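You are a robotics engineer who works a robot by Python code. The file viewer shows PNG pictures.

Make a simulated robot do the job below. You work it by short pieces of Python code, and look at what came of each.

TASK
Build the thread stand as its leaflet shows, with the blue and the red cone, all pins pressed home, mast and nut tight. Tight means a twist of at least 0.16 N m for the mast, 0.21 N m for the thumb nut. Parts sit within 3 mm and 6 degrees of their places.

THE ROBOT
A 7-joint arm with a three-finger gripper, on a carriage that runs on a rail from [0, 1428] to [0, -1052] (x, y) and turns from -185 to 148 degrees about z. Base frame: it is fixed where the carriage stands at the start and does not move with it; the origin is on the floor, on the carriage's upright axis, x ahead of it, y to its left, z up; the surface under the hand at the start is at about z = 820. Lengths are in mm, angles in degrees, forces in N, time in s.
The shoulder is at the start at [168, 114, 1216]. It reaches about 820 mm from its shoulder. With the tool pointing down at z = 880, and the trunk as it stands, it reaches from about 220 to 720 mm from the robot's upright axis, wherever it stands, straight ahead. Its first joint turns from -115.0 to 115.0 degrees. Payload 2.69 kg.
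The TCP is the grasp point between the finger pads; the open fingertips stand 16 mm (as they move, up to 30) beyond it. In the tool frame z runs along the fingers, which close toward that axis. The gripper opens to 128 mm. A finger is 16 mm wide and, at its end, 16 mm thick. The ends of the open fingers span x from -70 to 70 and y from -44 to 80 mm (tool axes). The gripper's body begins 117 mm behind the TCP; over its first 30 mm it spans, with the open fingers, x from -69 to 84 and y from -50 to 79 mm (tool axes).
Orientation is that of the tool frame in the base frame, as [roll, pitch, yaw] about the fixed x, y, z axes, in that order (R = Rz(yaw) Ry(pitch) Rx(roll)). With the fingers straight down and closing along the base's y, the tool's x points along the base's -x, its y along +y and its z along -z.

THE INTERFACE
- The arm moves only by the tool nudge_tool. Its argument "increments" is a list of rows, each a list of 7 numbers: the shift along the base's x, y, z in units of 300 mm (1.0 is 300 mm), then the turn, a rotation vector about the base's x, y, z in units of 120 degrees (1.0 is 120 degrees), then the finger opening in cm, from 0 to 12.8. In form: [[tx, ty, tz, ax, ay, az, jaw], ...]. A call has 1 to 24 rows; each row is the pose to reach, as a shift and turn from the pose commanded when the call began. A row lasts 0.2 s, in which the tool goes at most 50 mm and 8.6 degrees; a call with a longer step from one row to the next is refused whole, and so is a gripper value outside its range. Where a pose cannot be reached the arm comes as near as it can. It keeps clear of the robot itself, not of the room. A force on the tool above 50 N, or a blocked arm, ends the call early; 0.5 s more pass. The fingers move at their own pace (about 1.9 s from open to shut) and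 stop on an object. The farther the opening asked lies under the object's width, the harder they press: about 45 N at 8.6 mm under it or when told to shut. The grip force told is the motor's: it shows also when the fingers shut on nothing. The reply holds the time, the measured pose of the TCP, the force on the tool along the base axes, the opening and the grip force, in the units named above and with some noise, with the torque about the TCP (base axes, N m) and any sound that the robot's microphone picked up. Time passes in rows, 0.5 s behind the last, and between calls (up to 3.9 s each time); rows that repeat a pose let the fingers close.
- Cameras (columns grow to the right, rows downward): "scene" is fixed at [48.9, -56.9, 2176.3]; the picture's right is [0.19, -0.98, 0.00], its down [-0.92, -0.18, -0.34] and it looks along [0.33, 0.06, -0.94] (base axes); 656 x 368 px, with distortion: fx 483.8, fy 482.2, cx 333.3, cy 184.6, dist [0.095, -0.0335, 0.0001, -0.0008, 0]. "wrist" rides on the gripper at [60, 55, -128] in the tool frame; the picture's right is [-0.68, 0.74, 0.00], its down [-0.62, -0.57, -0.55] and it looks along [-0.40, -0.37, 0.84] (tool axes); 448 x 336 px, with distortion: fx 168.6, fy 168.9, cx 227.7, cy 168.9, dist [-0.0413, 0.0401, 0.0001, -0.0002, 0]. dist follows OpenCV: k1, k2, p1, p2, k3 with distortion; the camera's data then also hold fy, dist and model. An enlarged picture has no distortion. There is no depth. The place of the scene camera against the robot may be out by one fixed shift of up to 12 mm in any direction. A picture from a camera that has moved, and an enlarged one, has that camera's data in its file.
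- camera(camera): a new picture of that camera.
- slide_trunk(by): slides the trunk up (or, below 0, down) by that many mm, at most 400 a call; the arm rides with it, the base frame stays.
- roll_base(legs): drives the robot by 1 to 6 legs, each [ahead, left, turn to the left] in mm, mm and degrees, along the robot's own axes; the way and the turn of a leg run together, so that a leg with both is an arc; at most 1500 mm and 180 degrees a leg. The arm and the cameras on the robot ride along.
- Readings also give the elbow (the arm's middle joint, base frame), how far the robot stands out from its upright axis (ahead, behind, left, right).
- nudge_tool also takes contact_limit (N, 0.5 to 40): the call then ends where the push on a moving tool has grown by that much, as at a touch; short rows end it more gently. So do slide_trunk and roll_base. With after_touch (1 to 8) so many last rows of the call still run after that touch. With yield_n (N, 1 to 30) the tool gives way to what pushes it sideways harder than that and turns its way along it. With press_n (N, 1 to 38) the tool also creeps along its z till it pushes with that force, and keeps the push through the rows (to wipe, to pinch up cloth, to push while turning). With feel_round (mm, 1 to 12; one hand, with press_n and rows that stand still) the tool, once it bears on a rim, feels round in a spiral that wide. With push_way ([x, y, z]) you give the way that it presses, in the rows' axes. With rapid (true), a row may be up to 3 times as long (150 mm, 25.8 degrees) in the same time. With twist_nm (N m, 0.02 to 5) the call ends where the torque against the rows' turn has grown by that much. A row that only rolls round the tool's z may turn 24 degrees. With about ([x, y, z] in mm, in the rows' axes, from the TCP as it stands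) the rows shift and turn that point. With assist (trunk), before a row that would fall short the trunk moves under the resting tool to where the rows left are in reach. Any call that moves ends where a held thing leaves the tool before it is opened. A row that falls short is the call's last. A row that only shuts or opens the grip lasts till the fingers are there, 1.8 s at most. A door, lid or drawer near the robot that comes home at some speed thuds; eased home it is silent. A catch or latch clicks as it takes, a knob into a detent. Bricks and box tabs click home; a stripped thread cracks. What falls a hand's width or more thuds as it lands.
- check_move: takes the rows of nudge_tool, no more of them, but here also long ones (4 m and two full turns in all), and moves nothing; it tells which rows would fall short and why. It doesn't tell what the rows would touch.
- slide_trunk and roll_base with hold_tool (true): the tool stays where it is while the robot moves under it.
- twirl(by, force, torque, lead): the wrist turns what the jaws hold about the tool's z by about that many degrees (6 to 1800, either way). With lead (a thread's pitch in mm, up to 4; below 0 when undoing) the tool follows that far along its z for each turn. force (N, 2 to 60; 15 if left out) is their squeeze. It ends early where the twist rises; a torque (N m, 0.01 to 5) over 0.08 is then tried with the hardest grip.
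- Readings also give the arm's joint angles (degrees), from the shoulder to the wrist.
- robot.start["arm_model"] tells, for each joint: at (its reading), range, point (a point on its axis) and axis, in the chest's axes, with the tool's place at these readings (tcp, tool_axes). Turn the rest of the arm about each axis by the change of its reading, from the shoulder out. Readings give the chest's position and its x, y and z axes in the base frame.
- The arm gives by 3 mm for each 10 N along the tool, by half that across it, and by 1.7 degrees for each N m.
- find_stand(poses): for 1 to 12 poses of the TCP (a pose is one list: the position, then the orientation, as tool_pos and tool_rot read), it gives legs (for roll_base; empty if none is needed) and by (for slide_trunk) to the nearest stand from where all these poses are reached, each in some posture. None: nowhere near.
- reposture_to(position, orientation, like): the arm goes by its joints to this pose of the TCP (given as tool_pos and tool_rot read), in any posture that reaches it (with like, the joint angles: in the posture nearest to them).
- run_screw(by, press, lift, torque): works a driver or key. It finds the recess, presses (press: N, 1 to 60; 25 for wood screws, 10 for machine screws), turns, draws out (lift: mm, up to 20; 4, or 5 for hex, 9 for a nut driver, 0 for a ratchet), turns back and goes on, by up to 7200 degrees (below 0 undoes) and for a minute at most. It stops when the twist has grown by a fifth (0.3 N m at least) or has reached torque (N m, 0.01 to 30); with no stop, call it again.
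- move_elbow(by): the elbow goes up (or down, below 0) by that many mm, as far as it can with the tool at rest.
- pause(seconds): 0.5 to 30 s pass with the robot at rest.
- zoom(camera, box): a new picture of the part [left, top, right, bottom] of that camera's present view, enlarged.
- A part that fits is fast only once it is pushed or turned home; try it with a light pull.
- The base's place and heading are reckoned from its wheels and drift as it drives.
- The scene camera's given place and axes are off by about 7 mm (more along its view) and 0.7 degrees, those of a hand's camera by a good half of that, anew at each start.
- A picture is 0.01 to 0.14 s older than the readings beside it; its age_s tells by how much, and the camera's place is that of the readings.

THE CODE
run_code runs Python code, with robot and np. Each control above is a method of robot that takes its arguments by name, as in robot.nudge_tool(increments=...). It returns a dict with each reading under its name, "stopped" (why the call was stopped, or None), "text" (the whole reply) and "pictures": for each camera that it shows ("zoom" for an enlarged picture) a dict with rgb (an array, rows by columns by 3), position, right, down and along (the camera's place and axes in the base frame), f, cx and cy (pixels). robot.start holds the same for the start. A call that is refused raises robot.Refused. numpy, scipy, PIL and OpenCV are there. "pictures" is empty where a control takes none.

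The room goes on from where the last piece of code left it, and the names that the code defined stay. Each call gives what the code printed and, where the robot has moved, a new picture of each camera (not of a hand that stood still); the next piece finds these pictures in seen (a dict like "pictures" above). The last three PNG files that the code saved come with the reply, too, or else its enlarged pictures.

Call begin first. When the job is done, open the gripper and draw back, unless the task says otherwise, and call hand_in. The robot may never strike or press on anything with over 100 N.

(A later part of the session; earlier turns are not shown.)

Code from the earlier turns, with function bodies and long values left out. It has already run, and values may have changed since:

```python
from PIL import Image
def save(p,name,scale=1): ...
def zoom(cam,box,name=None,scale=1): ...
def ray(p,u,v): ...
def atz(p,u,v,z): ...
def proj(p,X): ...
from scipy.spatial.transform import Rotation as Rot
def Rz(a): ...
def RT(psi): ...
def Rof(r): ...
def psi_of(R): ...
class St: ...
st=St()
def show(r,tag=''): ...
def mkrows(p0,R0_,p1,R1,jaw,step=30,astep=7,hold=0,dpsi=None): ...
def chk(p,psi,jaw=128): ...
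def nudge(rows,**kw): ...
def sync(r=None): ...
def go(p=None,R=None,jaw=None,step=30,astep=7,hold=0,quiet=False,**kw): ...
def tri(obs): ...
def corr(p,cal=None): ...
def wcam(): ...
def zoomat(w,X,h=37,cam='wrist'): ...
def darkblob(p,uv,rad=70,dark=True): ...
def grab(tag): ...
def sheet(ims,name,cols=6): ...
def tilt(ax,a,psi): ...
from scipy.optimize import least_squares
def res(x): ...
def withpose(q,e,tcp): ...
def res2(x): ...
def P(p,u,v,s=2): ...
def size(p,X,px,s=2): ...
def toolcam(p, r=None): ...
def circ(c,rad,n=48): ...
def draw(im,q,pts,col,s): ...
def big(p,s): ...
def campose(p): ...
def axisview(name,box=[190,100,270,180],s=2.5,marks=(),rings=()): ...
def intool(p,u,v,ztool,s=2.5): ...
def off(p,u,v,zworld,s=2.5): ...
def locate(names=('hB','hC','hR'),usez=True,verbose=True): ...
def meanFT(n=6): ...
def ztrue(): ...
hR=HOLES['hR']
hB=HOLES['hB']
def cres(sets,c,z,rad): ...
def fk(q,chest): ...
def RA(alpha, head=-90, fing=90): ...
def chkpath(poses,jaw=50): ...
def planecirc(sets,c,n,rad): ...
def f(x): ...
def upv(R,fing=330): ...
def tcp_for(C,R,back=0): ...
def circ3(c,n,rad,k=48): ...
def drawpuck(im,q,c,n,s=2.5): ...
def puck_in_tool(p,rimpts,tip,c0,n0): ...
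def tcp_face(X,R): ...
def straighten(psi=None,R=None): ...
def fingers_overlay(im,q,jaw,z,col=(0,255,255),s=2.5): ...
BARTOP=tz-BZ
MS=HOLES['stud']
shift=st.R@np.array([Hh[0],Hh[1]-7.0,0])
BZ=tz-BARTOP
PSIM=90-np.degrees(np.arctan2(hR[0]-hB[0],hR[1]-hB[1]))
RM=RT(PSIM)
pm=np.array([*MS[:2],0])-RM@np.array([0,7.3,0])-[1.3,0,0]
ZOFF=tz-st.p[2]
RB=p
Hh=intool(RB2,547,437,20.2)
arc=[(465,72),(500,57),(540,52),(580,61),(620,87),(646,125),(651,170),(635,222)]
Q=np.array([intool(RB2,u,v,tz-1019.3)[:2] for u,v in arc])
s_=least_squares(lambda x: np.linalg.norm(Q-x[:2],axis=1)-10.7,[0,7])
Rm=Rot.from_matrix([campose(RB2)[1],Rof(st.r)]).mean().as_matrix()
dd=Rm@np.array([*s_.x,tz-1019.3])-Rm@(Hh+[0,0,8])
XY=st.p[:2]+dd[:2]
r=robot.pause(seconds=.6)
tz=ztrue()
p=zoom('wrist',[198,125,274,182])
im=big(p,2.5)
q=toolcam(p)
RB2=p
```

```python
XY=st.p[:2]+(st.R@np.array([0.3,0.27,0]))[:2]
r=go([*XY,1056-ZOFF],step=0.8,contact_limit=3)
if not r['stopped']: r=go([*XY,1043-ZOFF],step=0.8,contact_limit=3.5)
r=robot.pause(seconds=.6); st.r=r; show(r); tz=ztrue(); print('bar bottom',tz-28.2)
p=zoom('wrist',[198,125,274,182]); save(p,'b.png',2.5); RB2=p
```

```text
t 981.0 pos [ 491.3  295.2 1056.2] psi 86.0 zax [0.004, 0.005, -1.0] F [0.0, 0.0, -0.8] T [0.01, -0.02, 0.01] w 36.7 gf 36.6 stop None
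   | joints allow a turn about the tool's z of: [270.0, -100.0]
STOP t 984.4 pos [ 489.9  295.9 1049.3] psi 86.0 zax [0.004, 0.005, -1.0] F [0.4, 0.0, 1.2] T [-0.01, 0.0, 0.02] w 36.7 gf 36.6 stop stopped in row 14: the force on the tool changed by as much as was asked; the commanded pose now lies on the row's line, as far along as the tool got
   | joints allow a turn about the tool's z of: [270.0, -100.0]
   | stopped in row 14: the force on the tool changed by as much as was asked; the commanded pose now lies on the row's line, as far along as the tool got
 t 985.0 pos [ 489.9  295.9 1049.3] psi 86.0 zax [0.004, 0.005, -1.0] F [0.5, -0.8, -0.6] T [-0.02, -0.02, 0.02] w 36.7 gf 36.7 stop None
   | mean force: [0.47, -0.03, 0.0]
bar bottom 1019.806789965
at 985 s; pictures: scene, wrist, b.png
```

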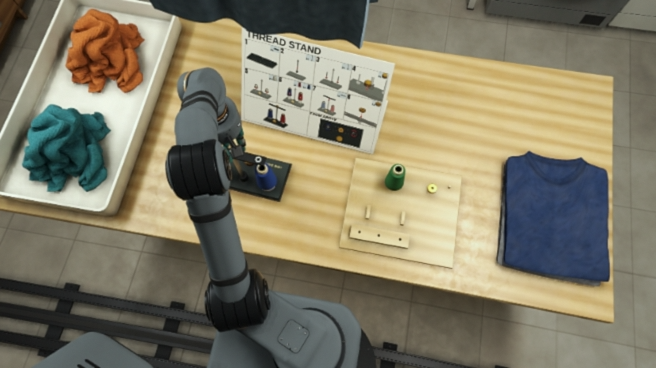

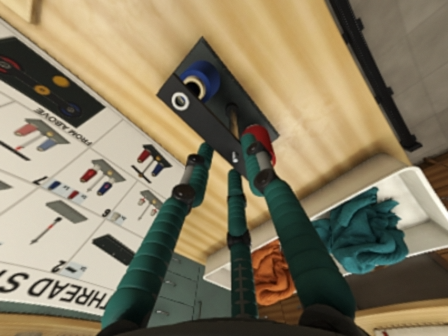

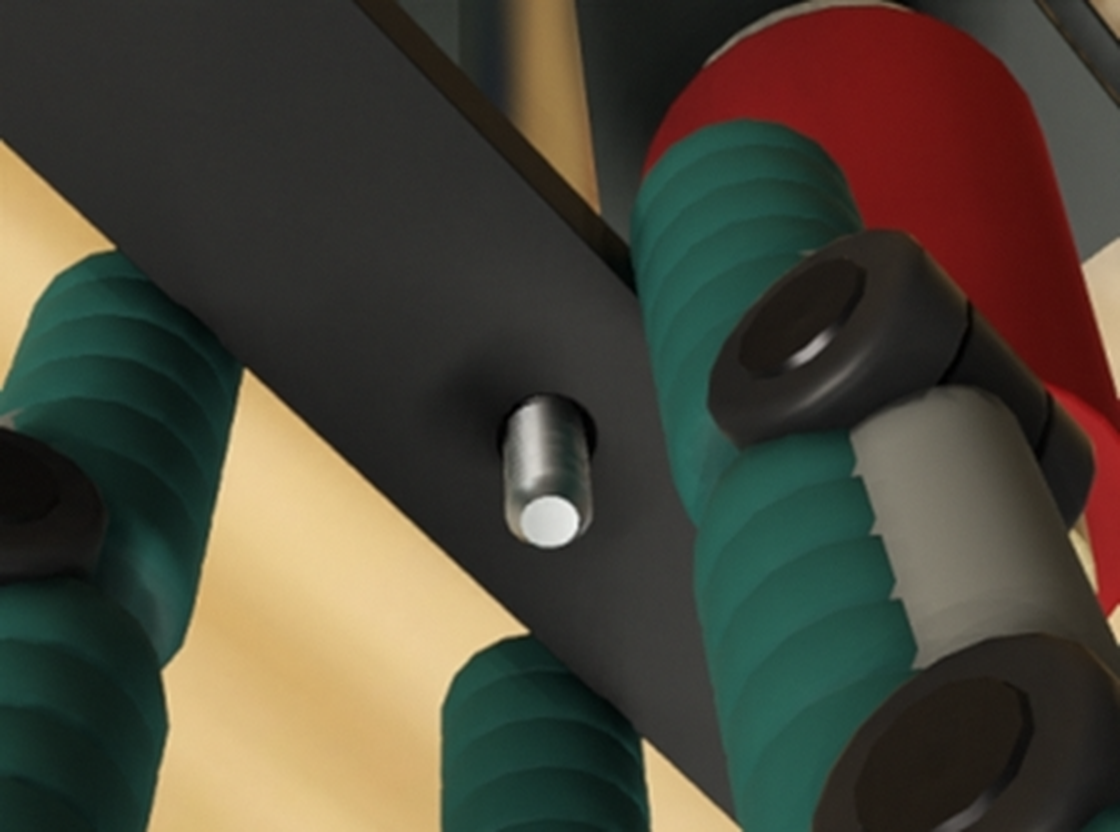

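```python
r=go(jaw=42,hold=2,quiet=True); r=go(jaw=52,hold=2)
r=go(st.p+[0,0,30],step=4,contact_limit=3,quiet=True)
r=go([MS[0]-1.3,MS[1],1130],R=45,jaw=70,step=12,quiet=True); r=robot.pause(seconds=.6); st.r=r; show(r)
p=zoom('wrist',[140,60,330,202]); save(p,'a.png',2.5); BR1=p
```

```text
t 987.0 pos [ 489.9  295.9 1049.3] psi 86.0 zax [0.004, 0.005, -1.0] F [0.0, 0.1, 0.5] T [0.02, 0.04, -0.02] w 52.0 gf 0.0 stop None
   | mean force: [-0.14, -0.03, 0.14]
   | joints allow a turn about the tool's z of: [270.0, -100.0]
 t 991.3 pos [ 485.4  296.5 1129.5] psi 44.8 zax [-0.006, 0.001, -1.0] F [-0.4, 0.1, 0.0] T [0.01, 0.04, 0.03] w 70.6 gf 0.3 stop None
   | mean force: [0.13, -0.13, -0.01]
at 991 s; pictures: scene, wrist, a.png
```

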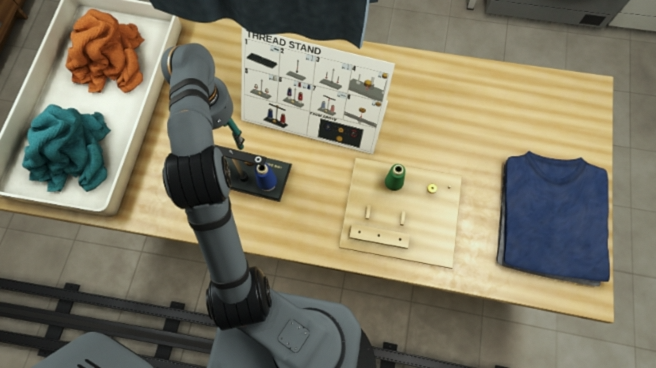

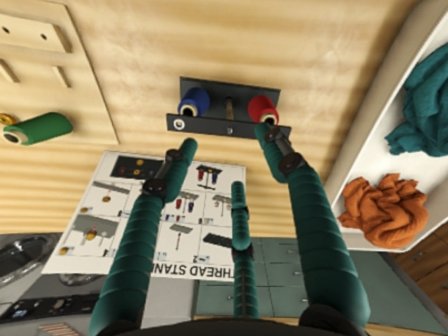

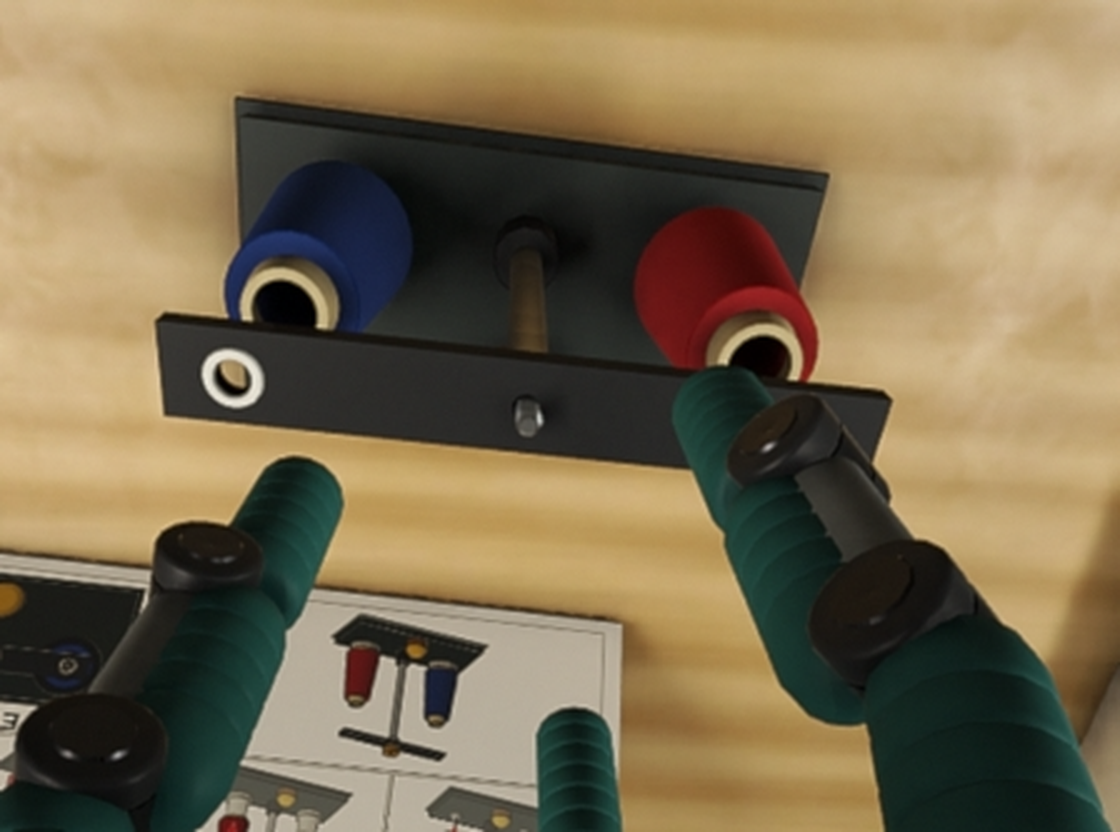

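```python
def ang(p,a,b,z):
    A=atz(*P(p,*a,2.5),z);B=atz(*P(p,*b,2.5),z); return np.degrees(np.arctan2(B[0]-A[0],B[1]-A[1])),A,B
print('plate',ang(BR1,(235,98),(829,174),826))
print('bar',ang(BR1,(156,321),(892,399),1027.3))
print('bar',ang(BR1,(165,415),(685,468),1027.3))
print('eye',atz(*P(BR1,233,378,2.5),1028),hB)
go([500,50,1130],R=20,step=30,quiet=True)
go([554,-247.3,1020],R=0,jaw=46,step=25,quiet=True)
r=go([554,-247.3,900],step=15,contact_limit=3,quiet=True); r=robot.pause(seconds=.6); st.r=r; show(r)
tz=ztrue(); ZOFF=tz-st.p[2]; print(tz)
NA=axisview('a.png',box=[190,105,270,165],rings=[(tz-841.8,13.7),(tz-841.8,3),(tz-832,13.7)])
zoom('wrist',[150,85,320,212],'b.png',2)
```

```text
plate (np.float64(4.093375847611695), array([438.15, 181.1 , 826.  ]), array([455.18, 419.1 , 826.  ]))
bar (np.float64(3.613569263494496), array([ 467.89,  208.09, 1027.3 ]), array([ 479.19,  386.91, 1027.3 ]))
bar (np.float64(3.6753510276203696), array([ 491.17,  206.62, 1027.3 ]), array([ 499.63,  338.37, 1027.3 ]))
eye [ 480.71  224.94 1028.  ] [481.16 226.13 840.01]
 t 1002.3 pos [ 554.4 -247.   898.9] psi -0.1 zax [-0.005, 0.009, -1.0] F [0.4, 0.2, 0.0] T [0.01, -0.01, 0.03] w 46.4 gf 0.4 stop None
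   | mean force: [-0.17, 0.01, 0.25]
897.8424211599998
at 1002 s; pictures: scene, wrist, a.png, b.png
```

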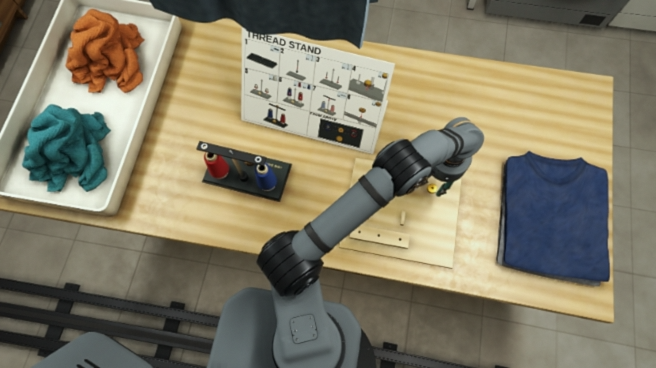

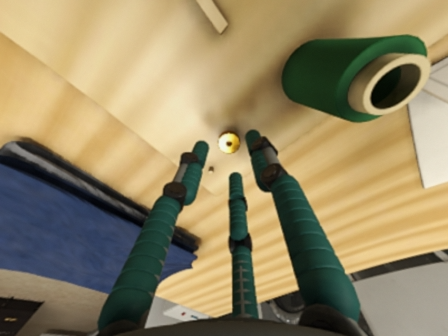

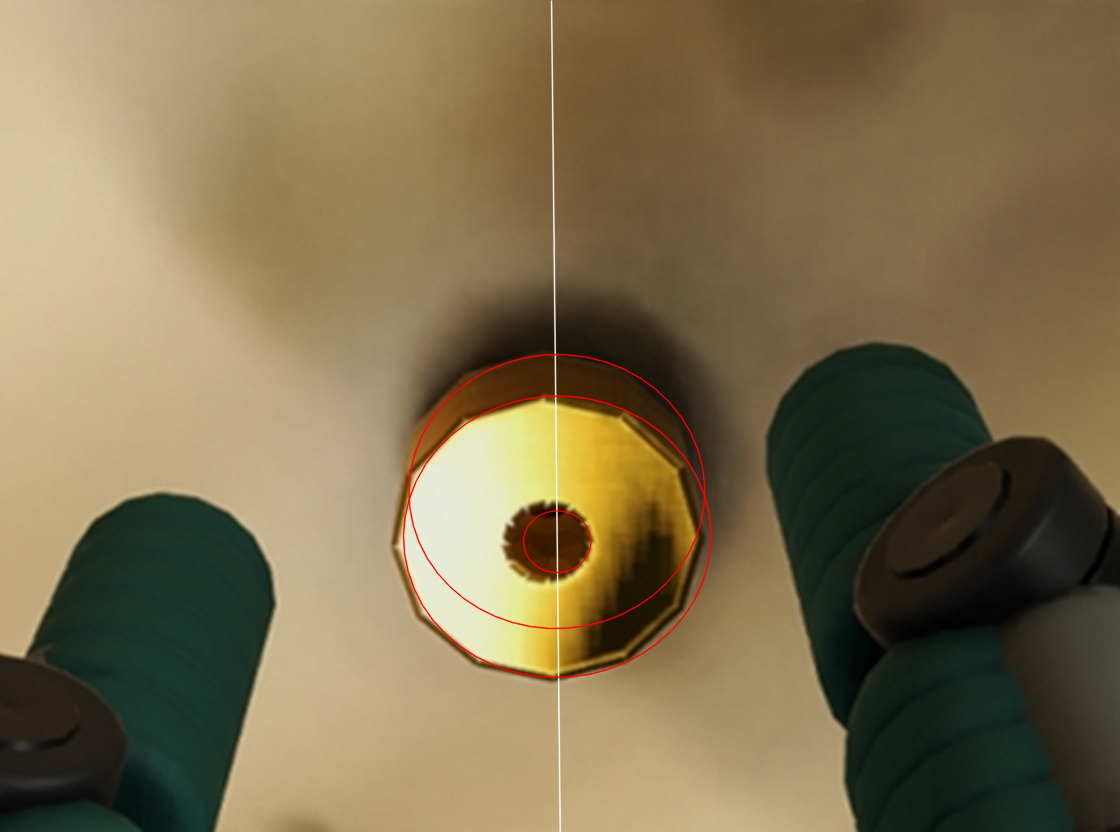

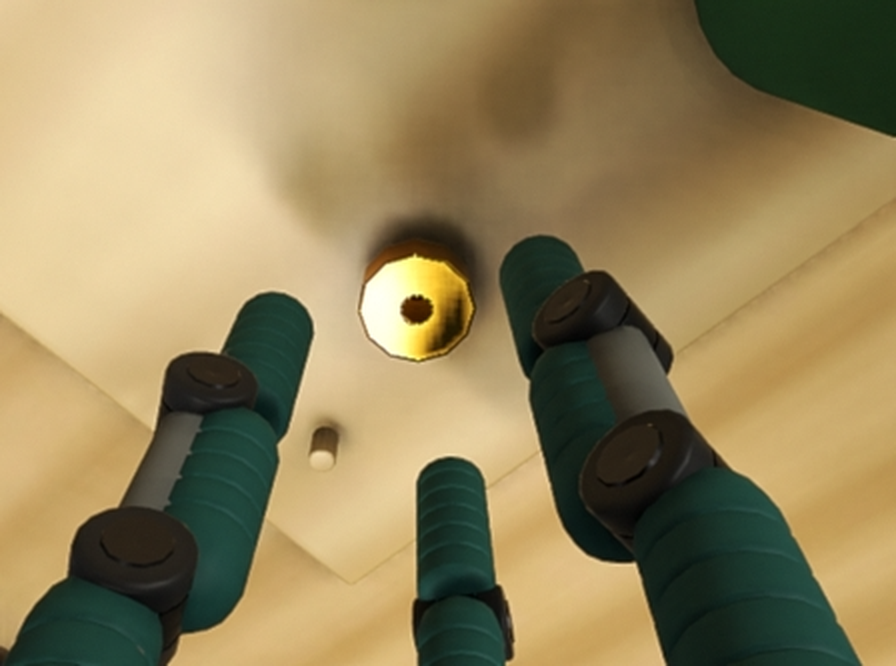

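```python
import inspect
straighten(0)
tz=ztrue(); ZOFF=tz-st.p[2]; print(tz,ZOFF,st.p); show(st.r)
NA=axisview('na.png',rings=[(st.p[2]+ZOFF-841.8,13.75)])
save(robot.camera(camera='scene')['pictures']['scene'],'sc.png',2)
```

```text
898.0448142899999 -1.955185710000137 [ 554.  -247.3  900. ]
 t 1002.9 pos [ 554.5 -246.7  898.9] psi 0.0 zax [-0.003, -0.002, -1.0] F [0.3, 0.3, 0.0] T [0.04, 0.0, -0.02] w 46.4 gf 0.4 stop None
   | joints allow a turn about the tool's z of: [240.0, -120.0]
at 1003 s; pictures: scene, wrist, na.png, sc.png
```

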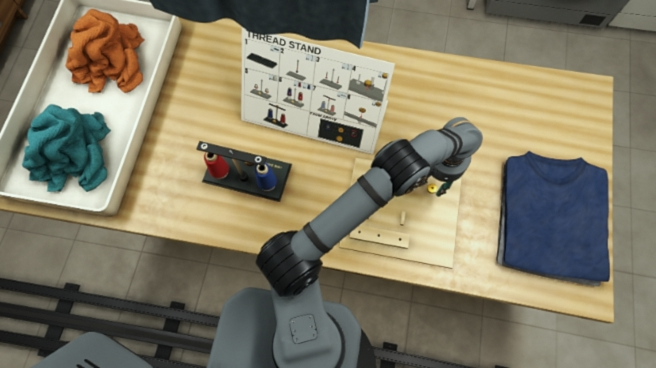

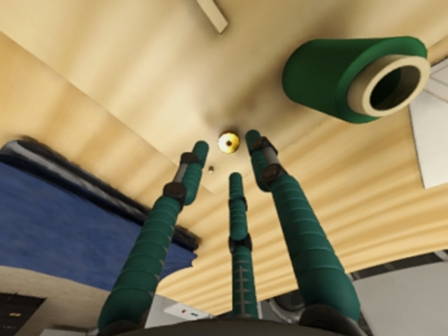

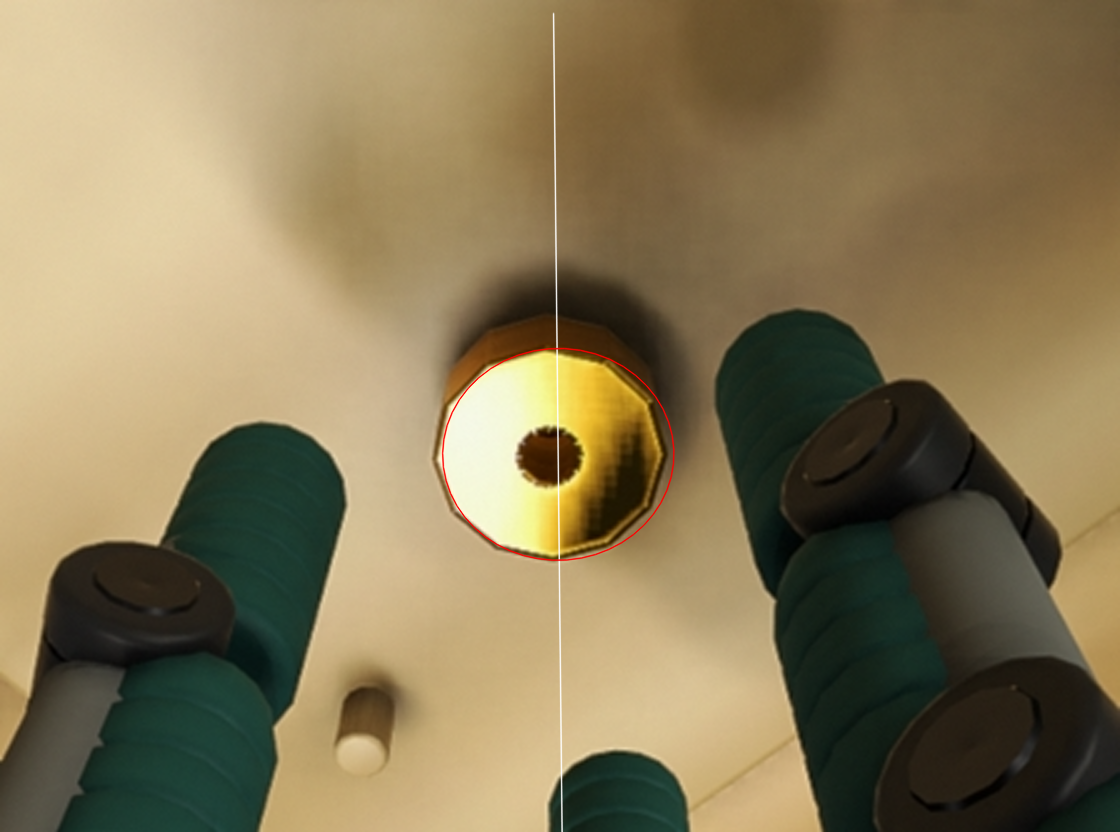

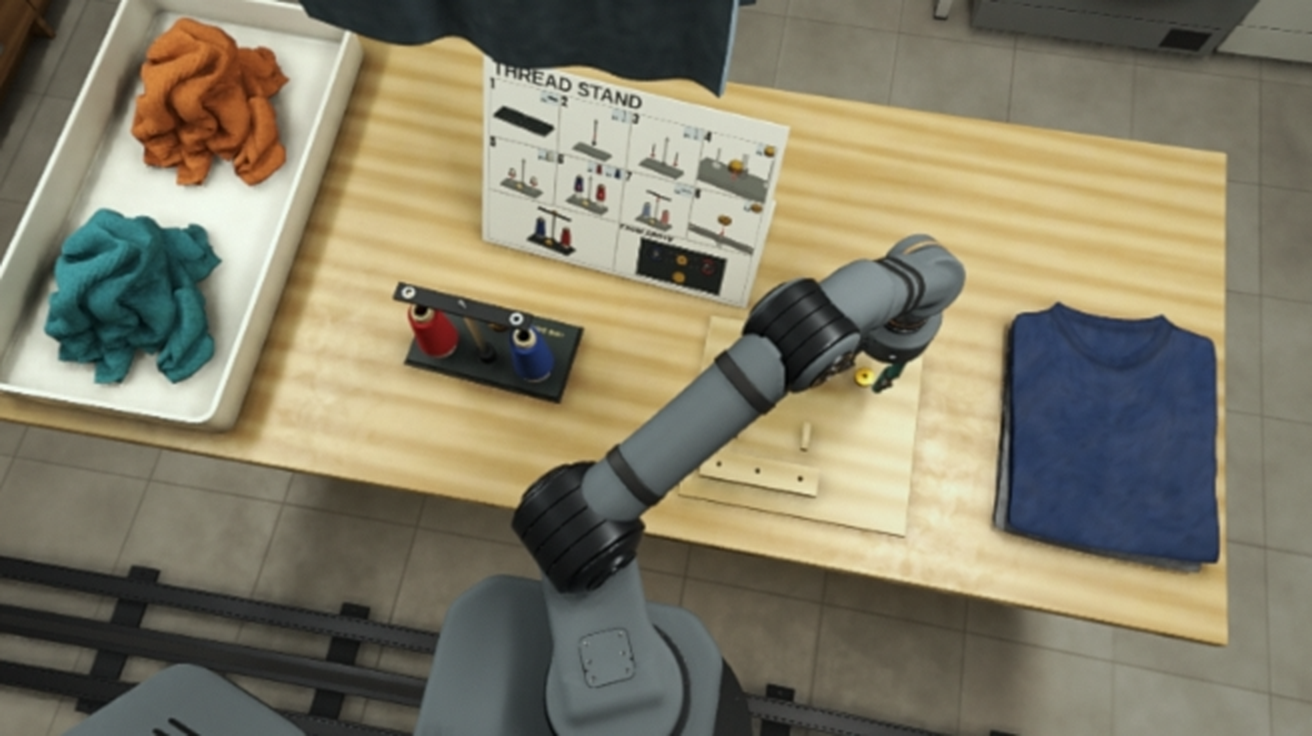

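```python
print(off(NA,549,455,841.8))
zoom('scene',[335,85,395,130],'l8.png',2)
zoom('scene',[240,85,385,155],'l9.png',2)
```

```text
[-0.96 -0.52]
at 1003 s; pictures: l8.png, l9.png
```

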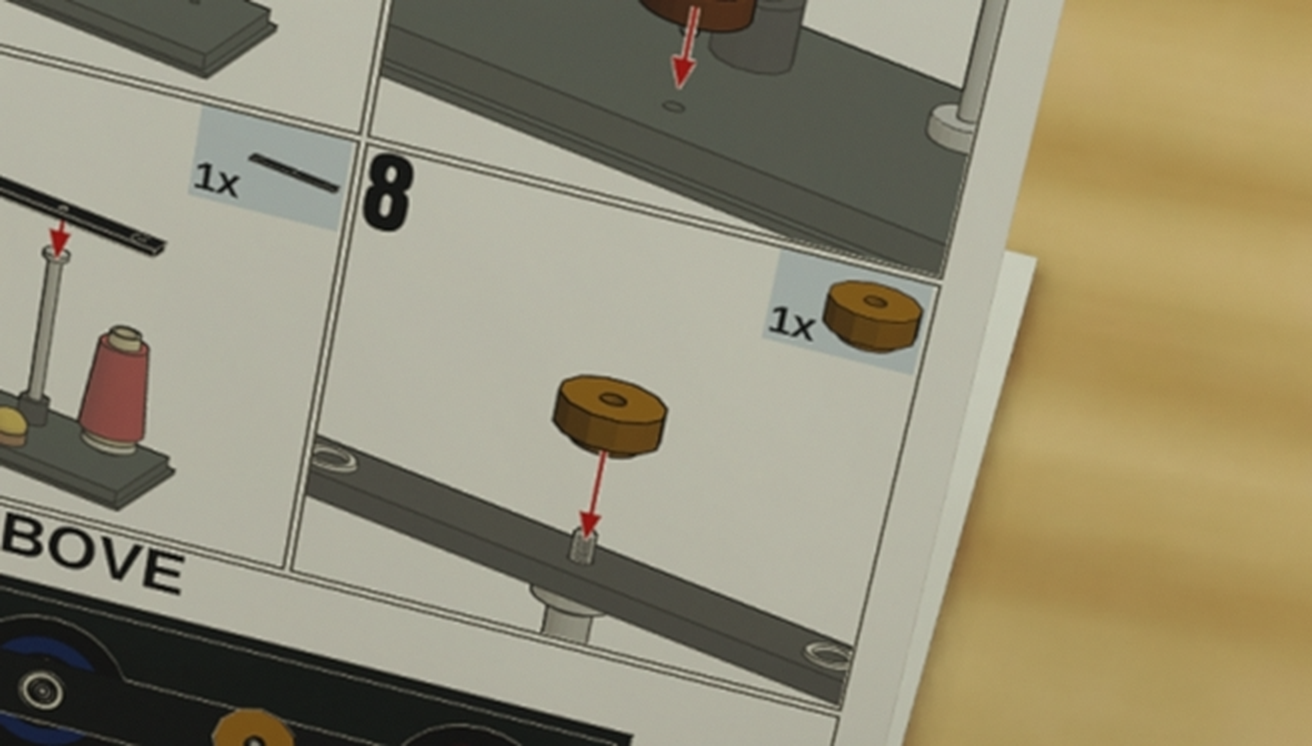

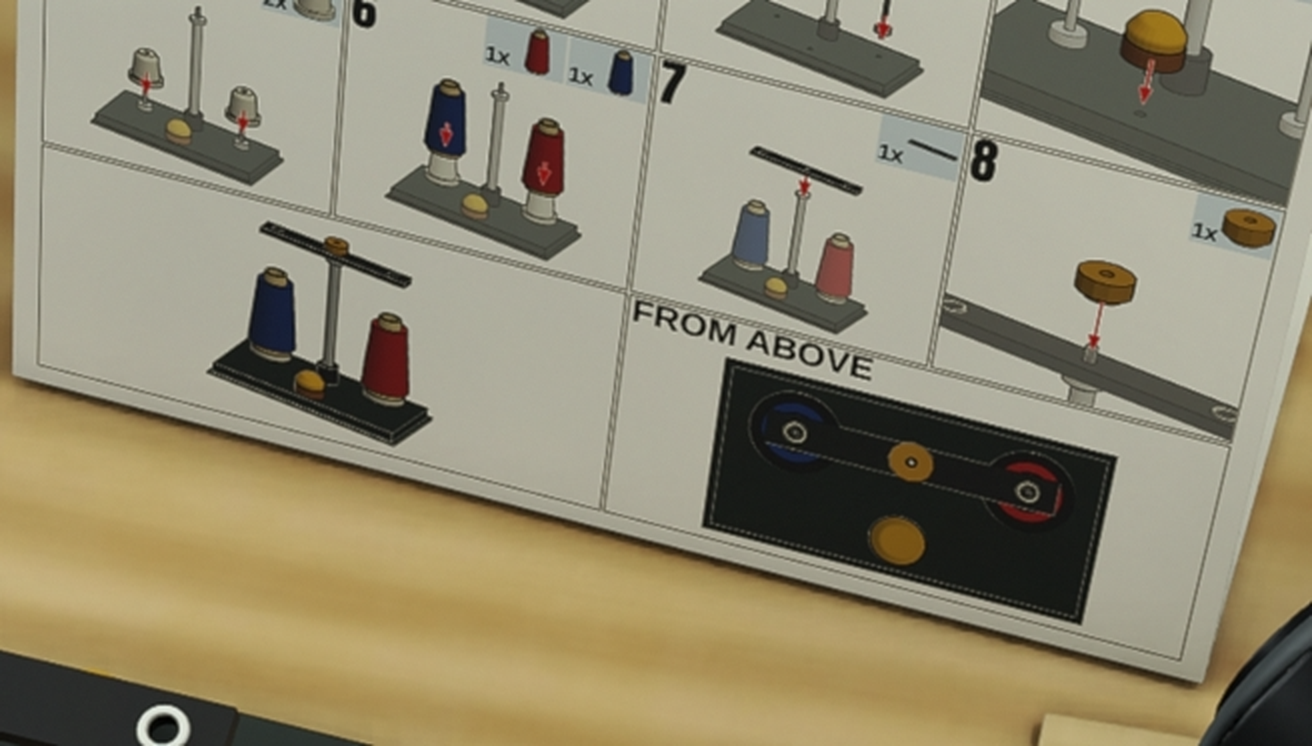

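```python
go([553.2,-247.7,875],jaw=42,step=12)
go([553.2,-247.7,862],jaw=42,step=3,contact_limit=3)
tz=ztrue(); ZOFF=tz-st.p[2]; print(tz,ZOFF)
NB=axisview('na.png',box=[180,115,280,205],rings=[(st.p[2]+ZOFF-841.8,13.75)])
```

```text
t 1003.9 pos [ 554.6 -248.1  875. ] psi -0.0 zax [-0.003, 0.0, -1.0] F [0.3, 1.2, -0.7] T [0.0, 0.04, 0.0] w 42.1 gf 0.0 stop None
   | joints allow a turn about the tool's z of: [240.0, -120.0]
 t 1005.3 pos [ 555.1 -248.5  861.2] psi -0.0 zax [-0.003, 0.0, -1.0] F [0.2, -0.1, 1.0] T [-0.03, 0.01, -0.01] w 42.1 gf 0.0 stop None
   | joints allow a turn about the tool's z of: [240.0, -120.0]
860.2504426 -1.7495573999999579
at 1005 s; pictures: scene, wrist, na.png
```

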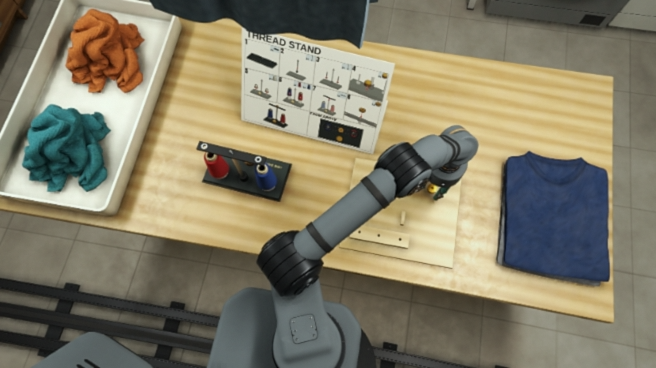

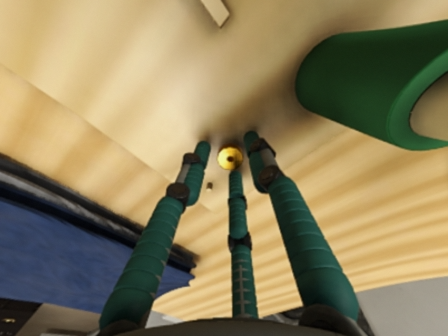

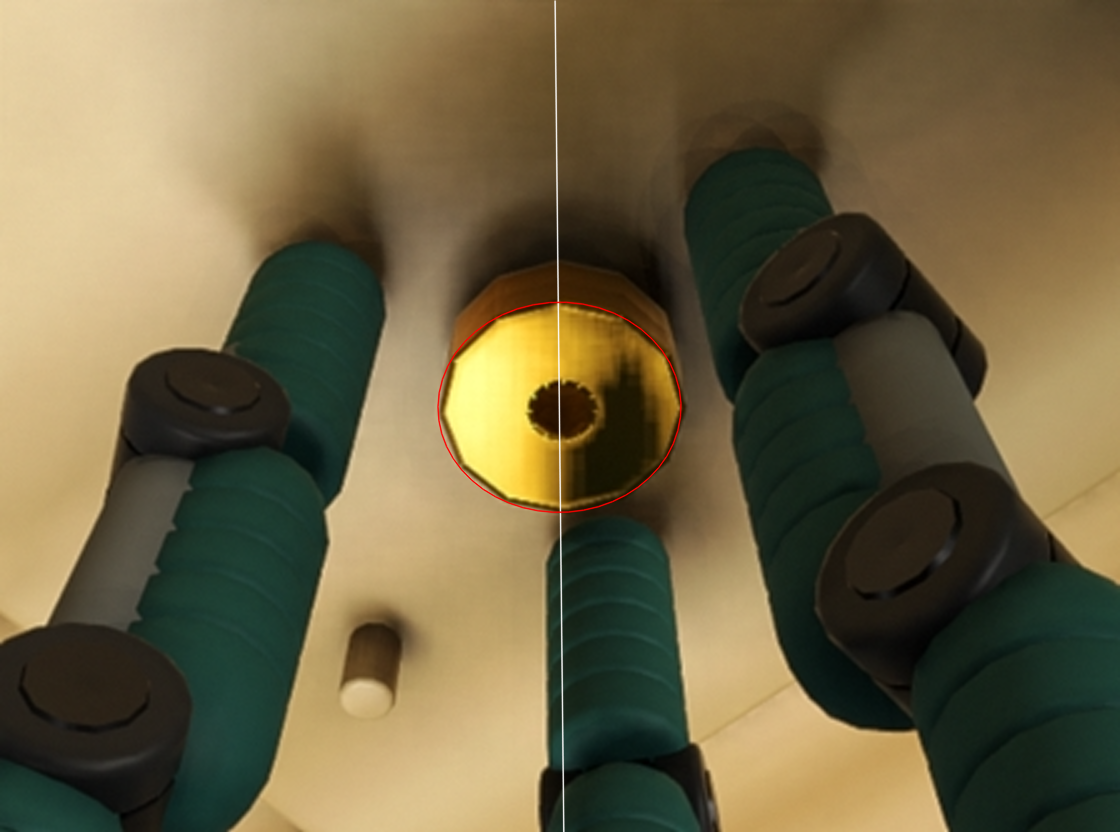

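```python
go([553.2,-247.7,861],step=1,quiet=True)
go(jaw=31,hold=2)
go(jaw=21,hold=4)
print(meanFT(3))
tz=ztrue(); print(tz)
NB=axisview('na.png',box=[180,115,280,205],rings=[(tz-841.8,13.75)])
NUTTOP=tz-841.8; print('nut top in tool z',NUTTOP)
```

```text
t 1006.7 pos [ 553.7 -248.2  860.3] psi -0.0 zax [-0.003, 0.0, -1.0] F [-0.5, -0.5, -0.4] T [-0.03, 0.01, 0.01] w 31.1 gf 0.3 stop None
   | mean force: [-0.06, -0.3, 0.03]
   | joints allow a turn about the tool's z of: [240.0, -120.0]
 t 1008.3 pos [ 553.7 -248.1  860.2] psi -0.0 zax [-0.003, 0.0, -1.0] F [-1.0, 0.4, 0.4] T [0.0, 0.03, 0.0] w 26.3 gf 24.0 stop None
   | mean force: [-0.03, 0.04, -0.19]
   | joints allow a turn about the tool's z of: [240.0, -120.0]
(array([-0.04,  0.02,  0.07]), array([-0.01, -0.01,  0.  ]))
860.196961755
nut top in tool z 18.396961755000007
at 1010 s; pictures: scene, wrist, na.png
```

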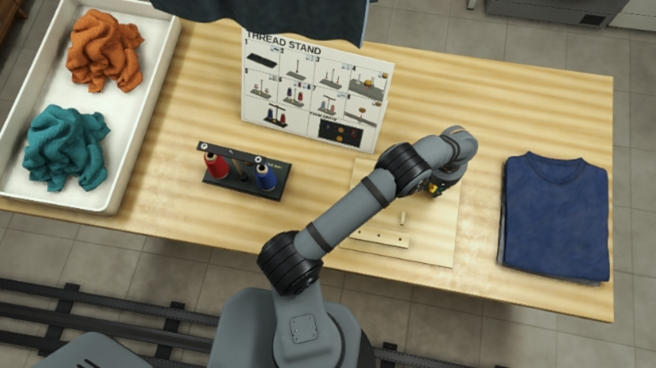

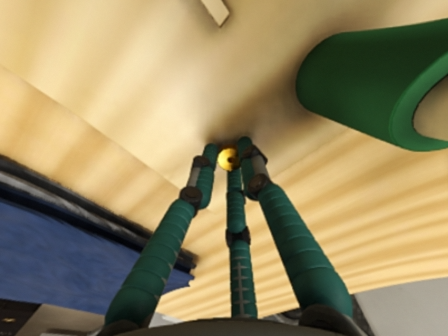

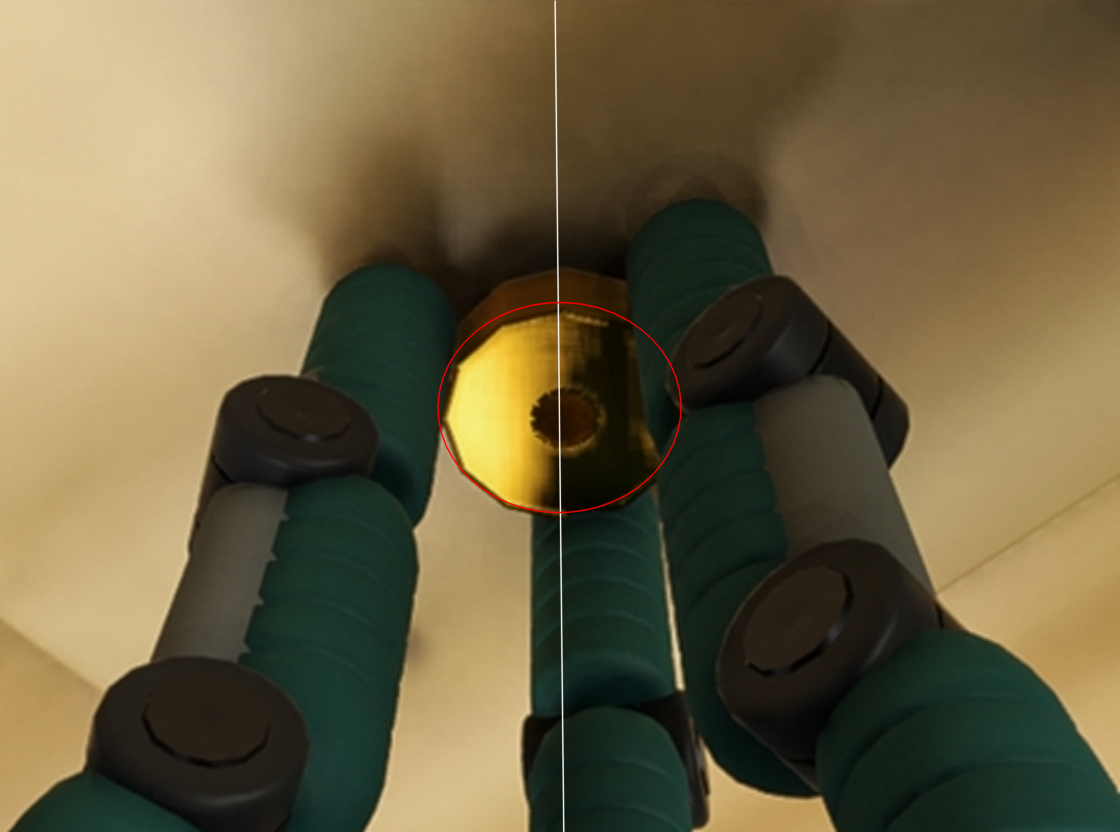

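```python
print(intool(NB,567,418,18.4))
go([553.2,-247.7,880],step=5,quiet=True)
go([553.2,-247.7,1000],step=25)
NB=axisview('na.png',box=[205,135,255,180],rings=[(18.4,13.75)])
print(chkpath([([540,-247.7,1120],RT(0)),([485,0,1120],RT(0)),([485,297.7,1120],RT(0)),([485,297.7,1060],RT(0))]))
```

```text
[-1.25  0.12 18.4 ]
 t 1012.4 pos [ 554.9 -247.   998.9] psi -0.0 zax [-0.0, -0.003, -1.0] F [0.0, -0.4, -0.2] T [0.0, 0.02, 0.0] w 26.3 gf 24.6 stop None
   | joints allow a turn about the tool's z of: [240.0, -120.0]
every row is in reach
at 1012 s; pictures: scene, wrist, na.png
```

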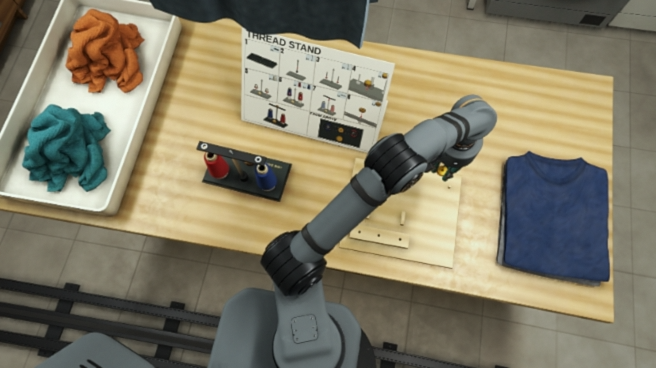

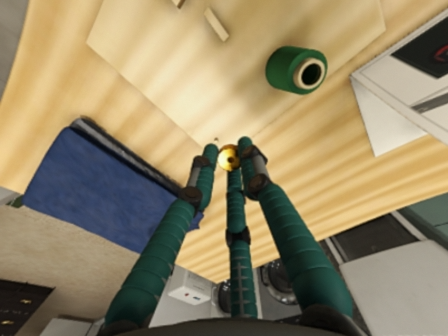

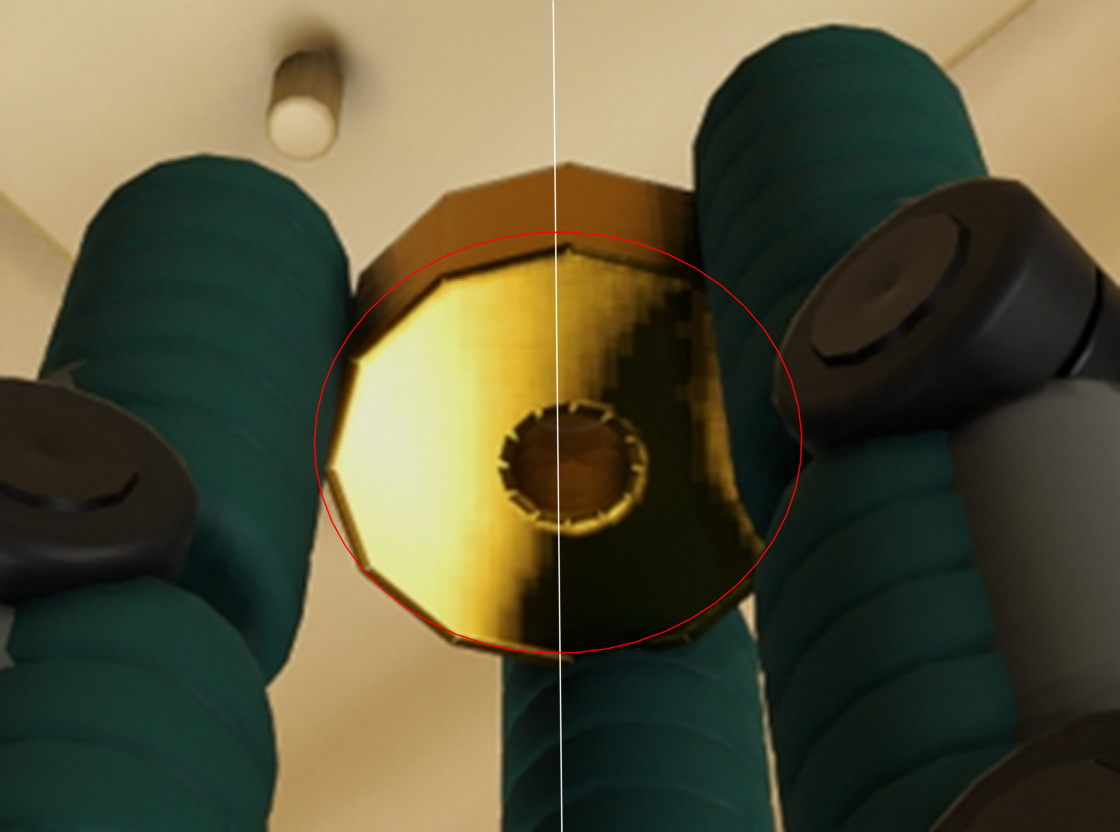

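```python
NUTC=intool(NB,572,465,18.4); print(NUTC)
go([510,-247.7,1130],step=30,quiet=True)
go([485,297.7,1130],R=45,step=30)
straighten(45)
tz=ztrue(); ZOFF=tz-st.p[2]; print(tz,ZOFF); show(st.r)
SA=axisview('na.png',box=[190,110,270,180],rings=[(18.4,13.75),(tz-1037.8,3),(tz-1027.3,3)])
BA=zoom('wrist',[140,60,330,202],'ba.png',2.5)
```

```text
[-1.24  0.01 18.4 ]
 t 1018.0 pos [ 486.   297.9 1130.9] psi 44.9 zax [0.004, 0.004, -1.0] F [-0.2, 0.0, -1.0] T [0.02, 0.0, -0.03] w 26.3 gf 24.7 stop None
   | joints allow a turn about the tool's z of: [230.0, -140.0]
1128.8151087350002 -1.1848912649998056
 t 1018.7 pos [ 486.3  297.9 1130.8] psi 44.9 zax [-0.004, -0.004, -1.0] F [0.8, -0.1, 0.3] T [0.0, -0.04, -0.01] w 26.3 gf 23.9 stop None
   | joints allow a turn about the tool's z of: [230.0, -130.0]
at 1019 s; pictures: scene, wrist, na.png, ba.png
```

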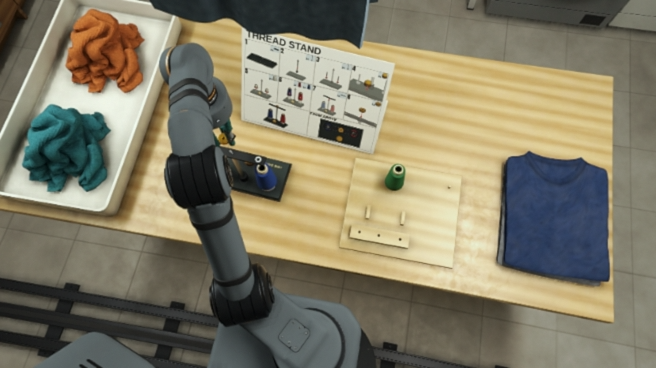

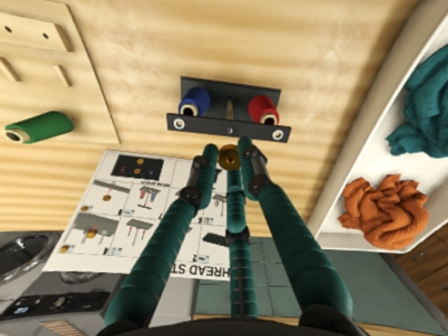

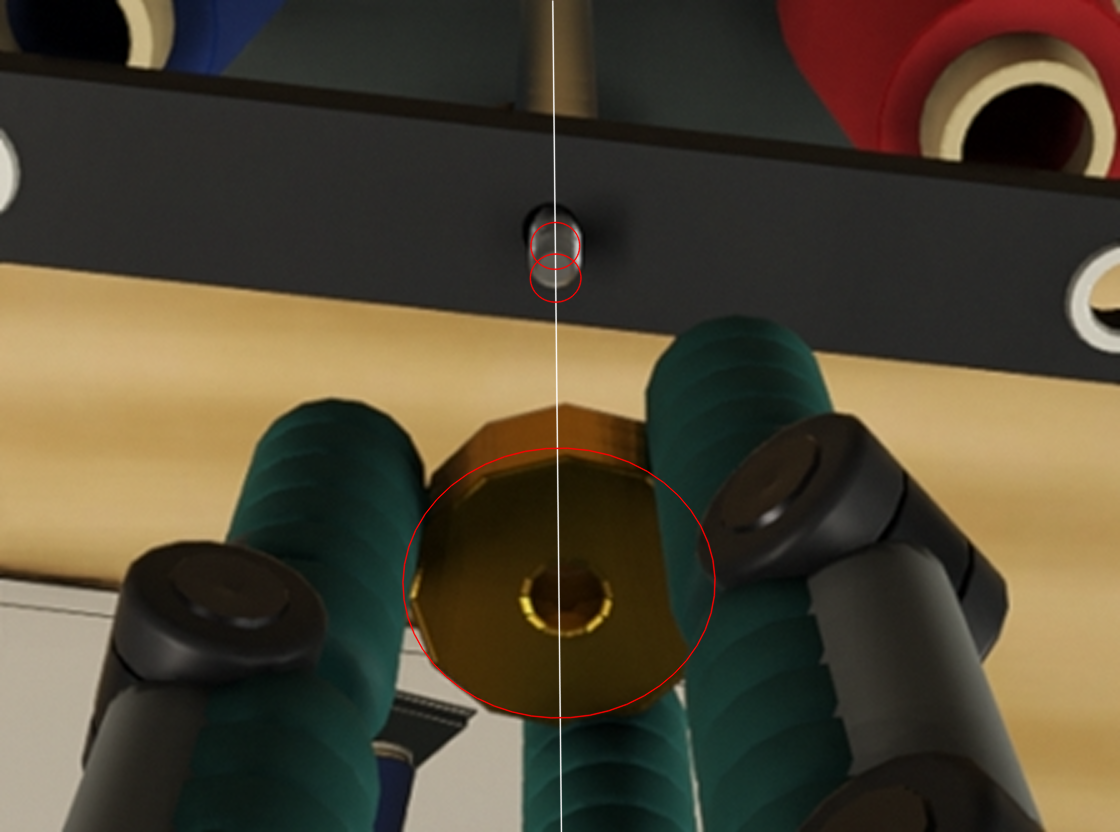

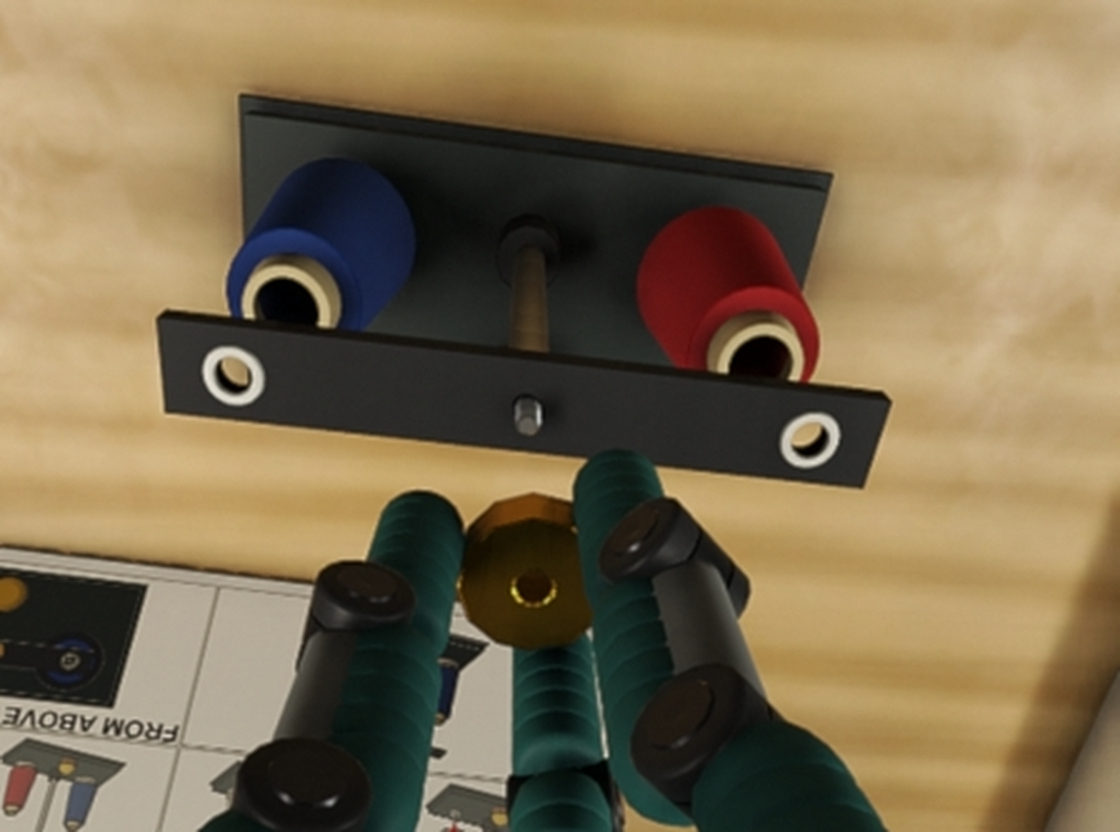

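```python
print('stud',off(SA,556,266,1037.8),off(SA,555,232,1027.3),'nut',(st.R@NUTC)[:2])
print('bar',ang(BA,(165,411),(863,487),1027.3)[0],ang(BA,(233,376),(810,440),1027.8)[0],'plate',ang(BA,(240,94),(833,173),826)[0])
go([485,297.7,1105],step=10,quiet=True)
def meanR(n=4):
    Rs=[];ps=[]
    for i in range(n):
        r=robot.pause(seconds=.5); Rs.append(Rof(r)); ps.append(r['tool_pos'])
    st.r=r
    return Rot.from_matrix(Rs).mean().as_matrix(),np.mean(ps,0)
Rm,pm=meanR(); print(Rm[:,2],pm,psi_of(Rm))
w=wcam(); print(campose(w))
tz=ztrue(); ZOFF=tz-st.p[2]; print(tz,ZOFF)
SA=axisview('na.png',box=[200,125,260,175],rings=[(18.4,13.75),(tz-1037.8,3),(tz-1027.3,3)])
```

```text
stud [-1.47  0.03] [-1.73 -0.06] nut [0.87 0.88]
bar 3.7625923634967307 3.753102918190736 plate 4.146762354751211
[-0. -0. -1.] [ 485.2   298.52 1105.6 ] 44.99973819994763
(array([ 486.42,  297.75, 1103.28]), array([[-0.71, -0.71, -0.  ],
       [-0.71,  0.71, -0.01],
       [ 0.01, -0.  , -1.  ]]))
1103.840921875 -1.1590781249999509
at 1022 s; pictures: scene, wrist, na.png
```

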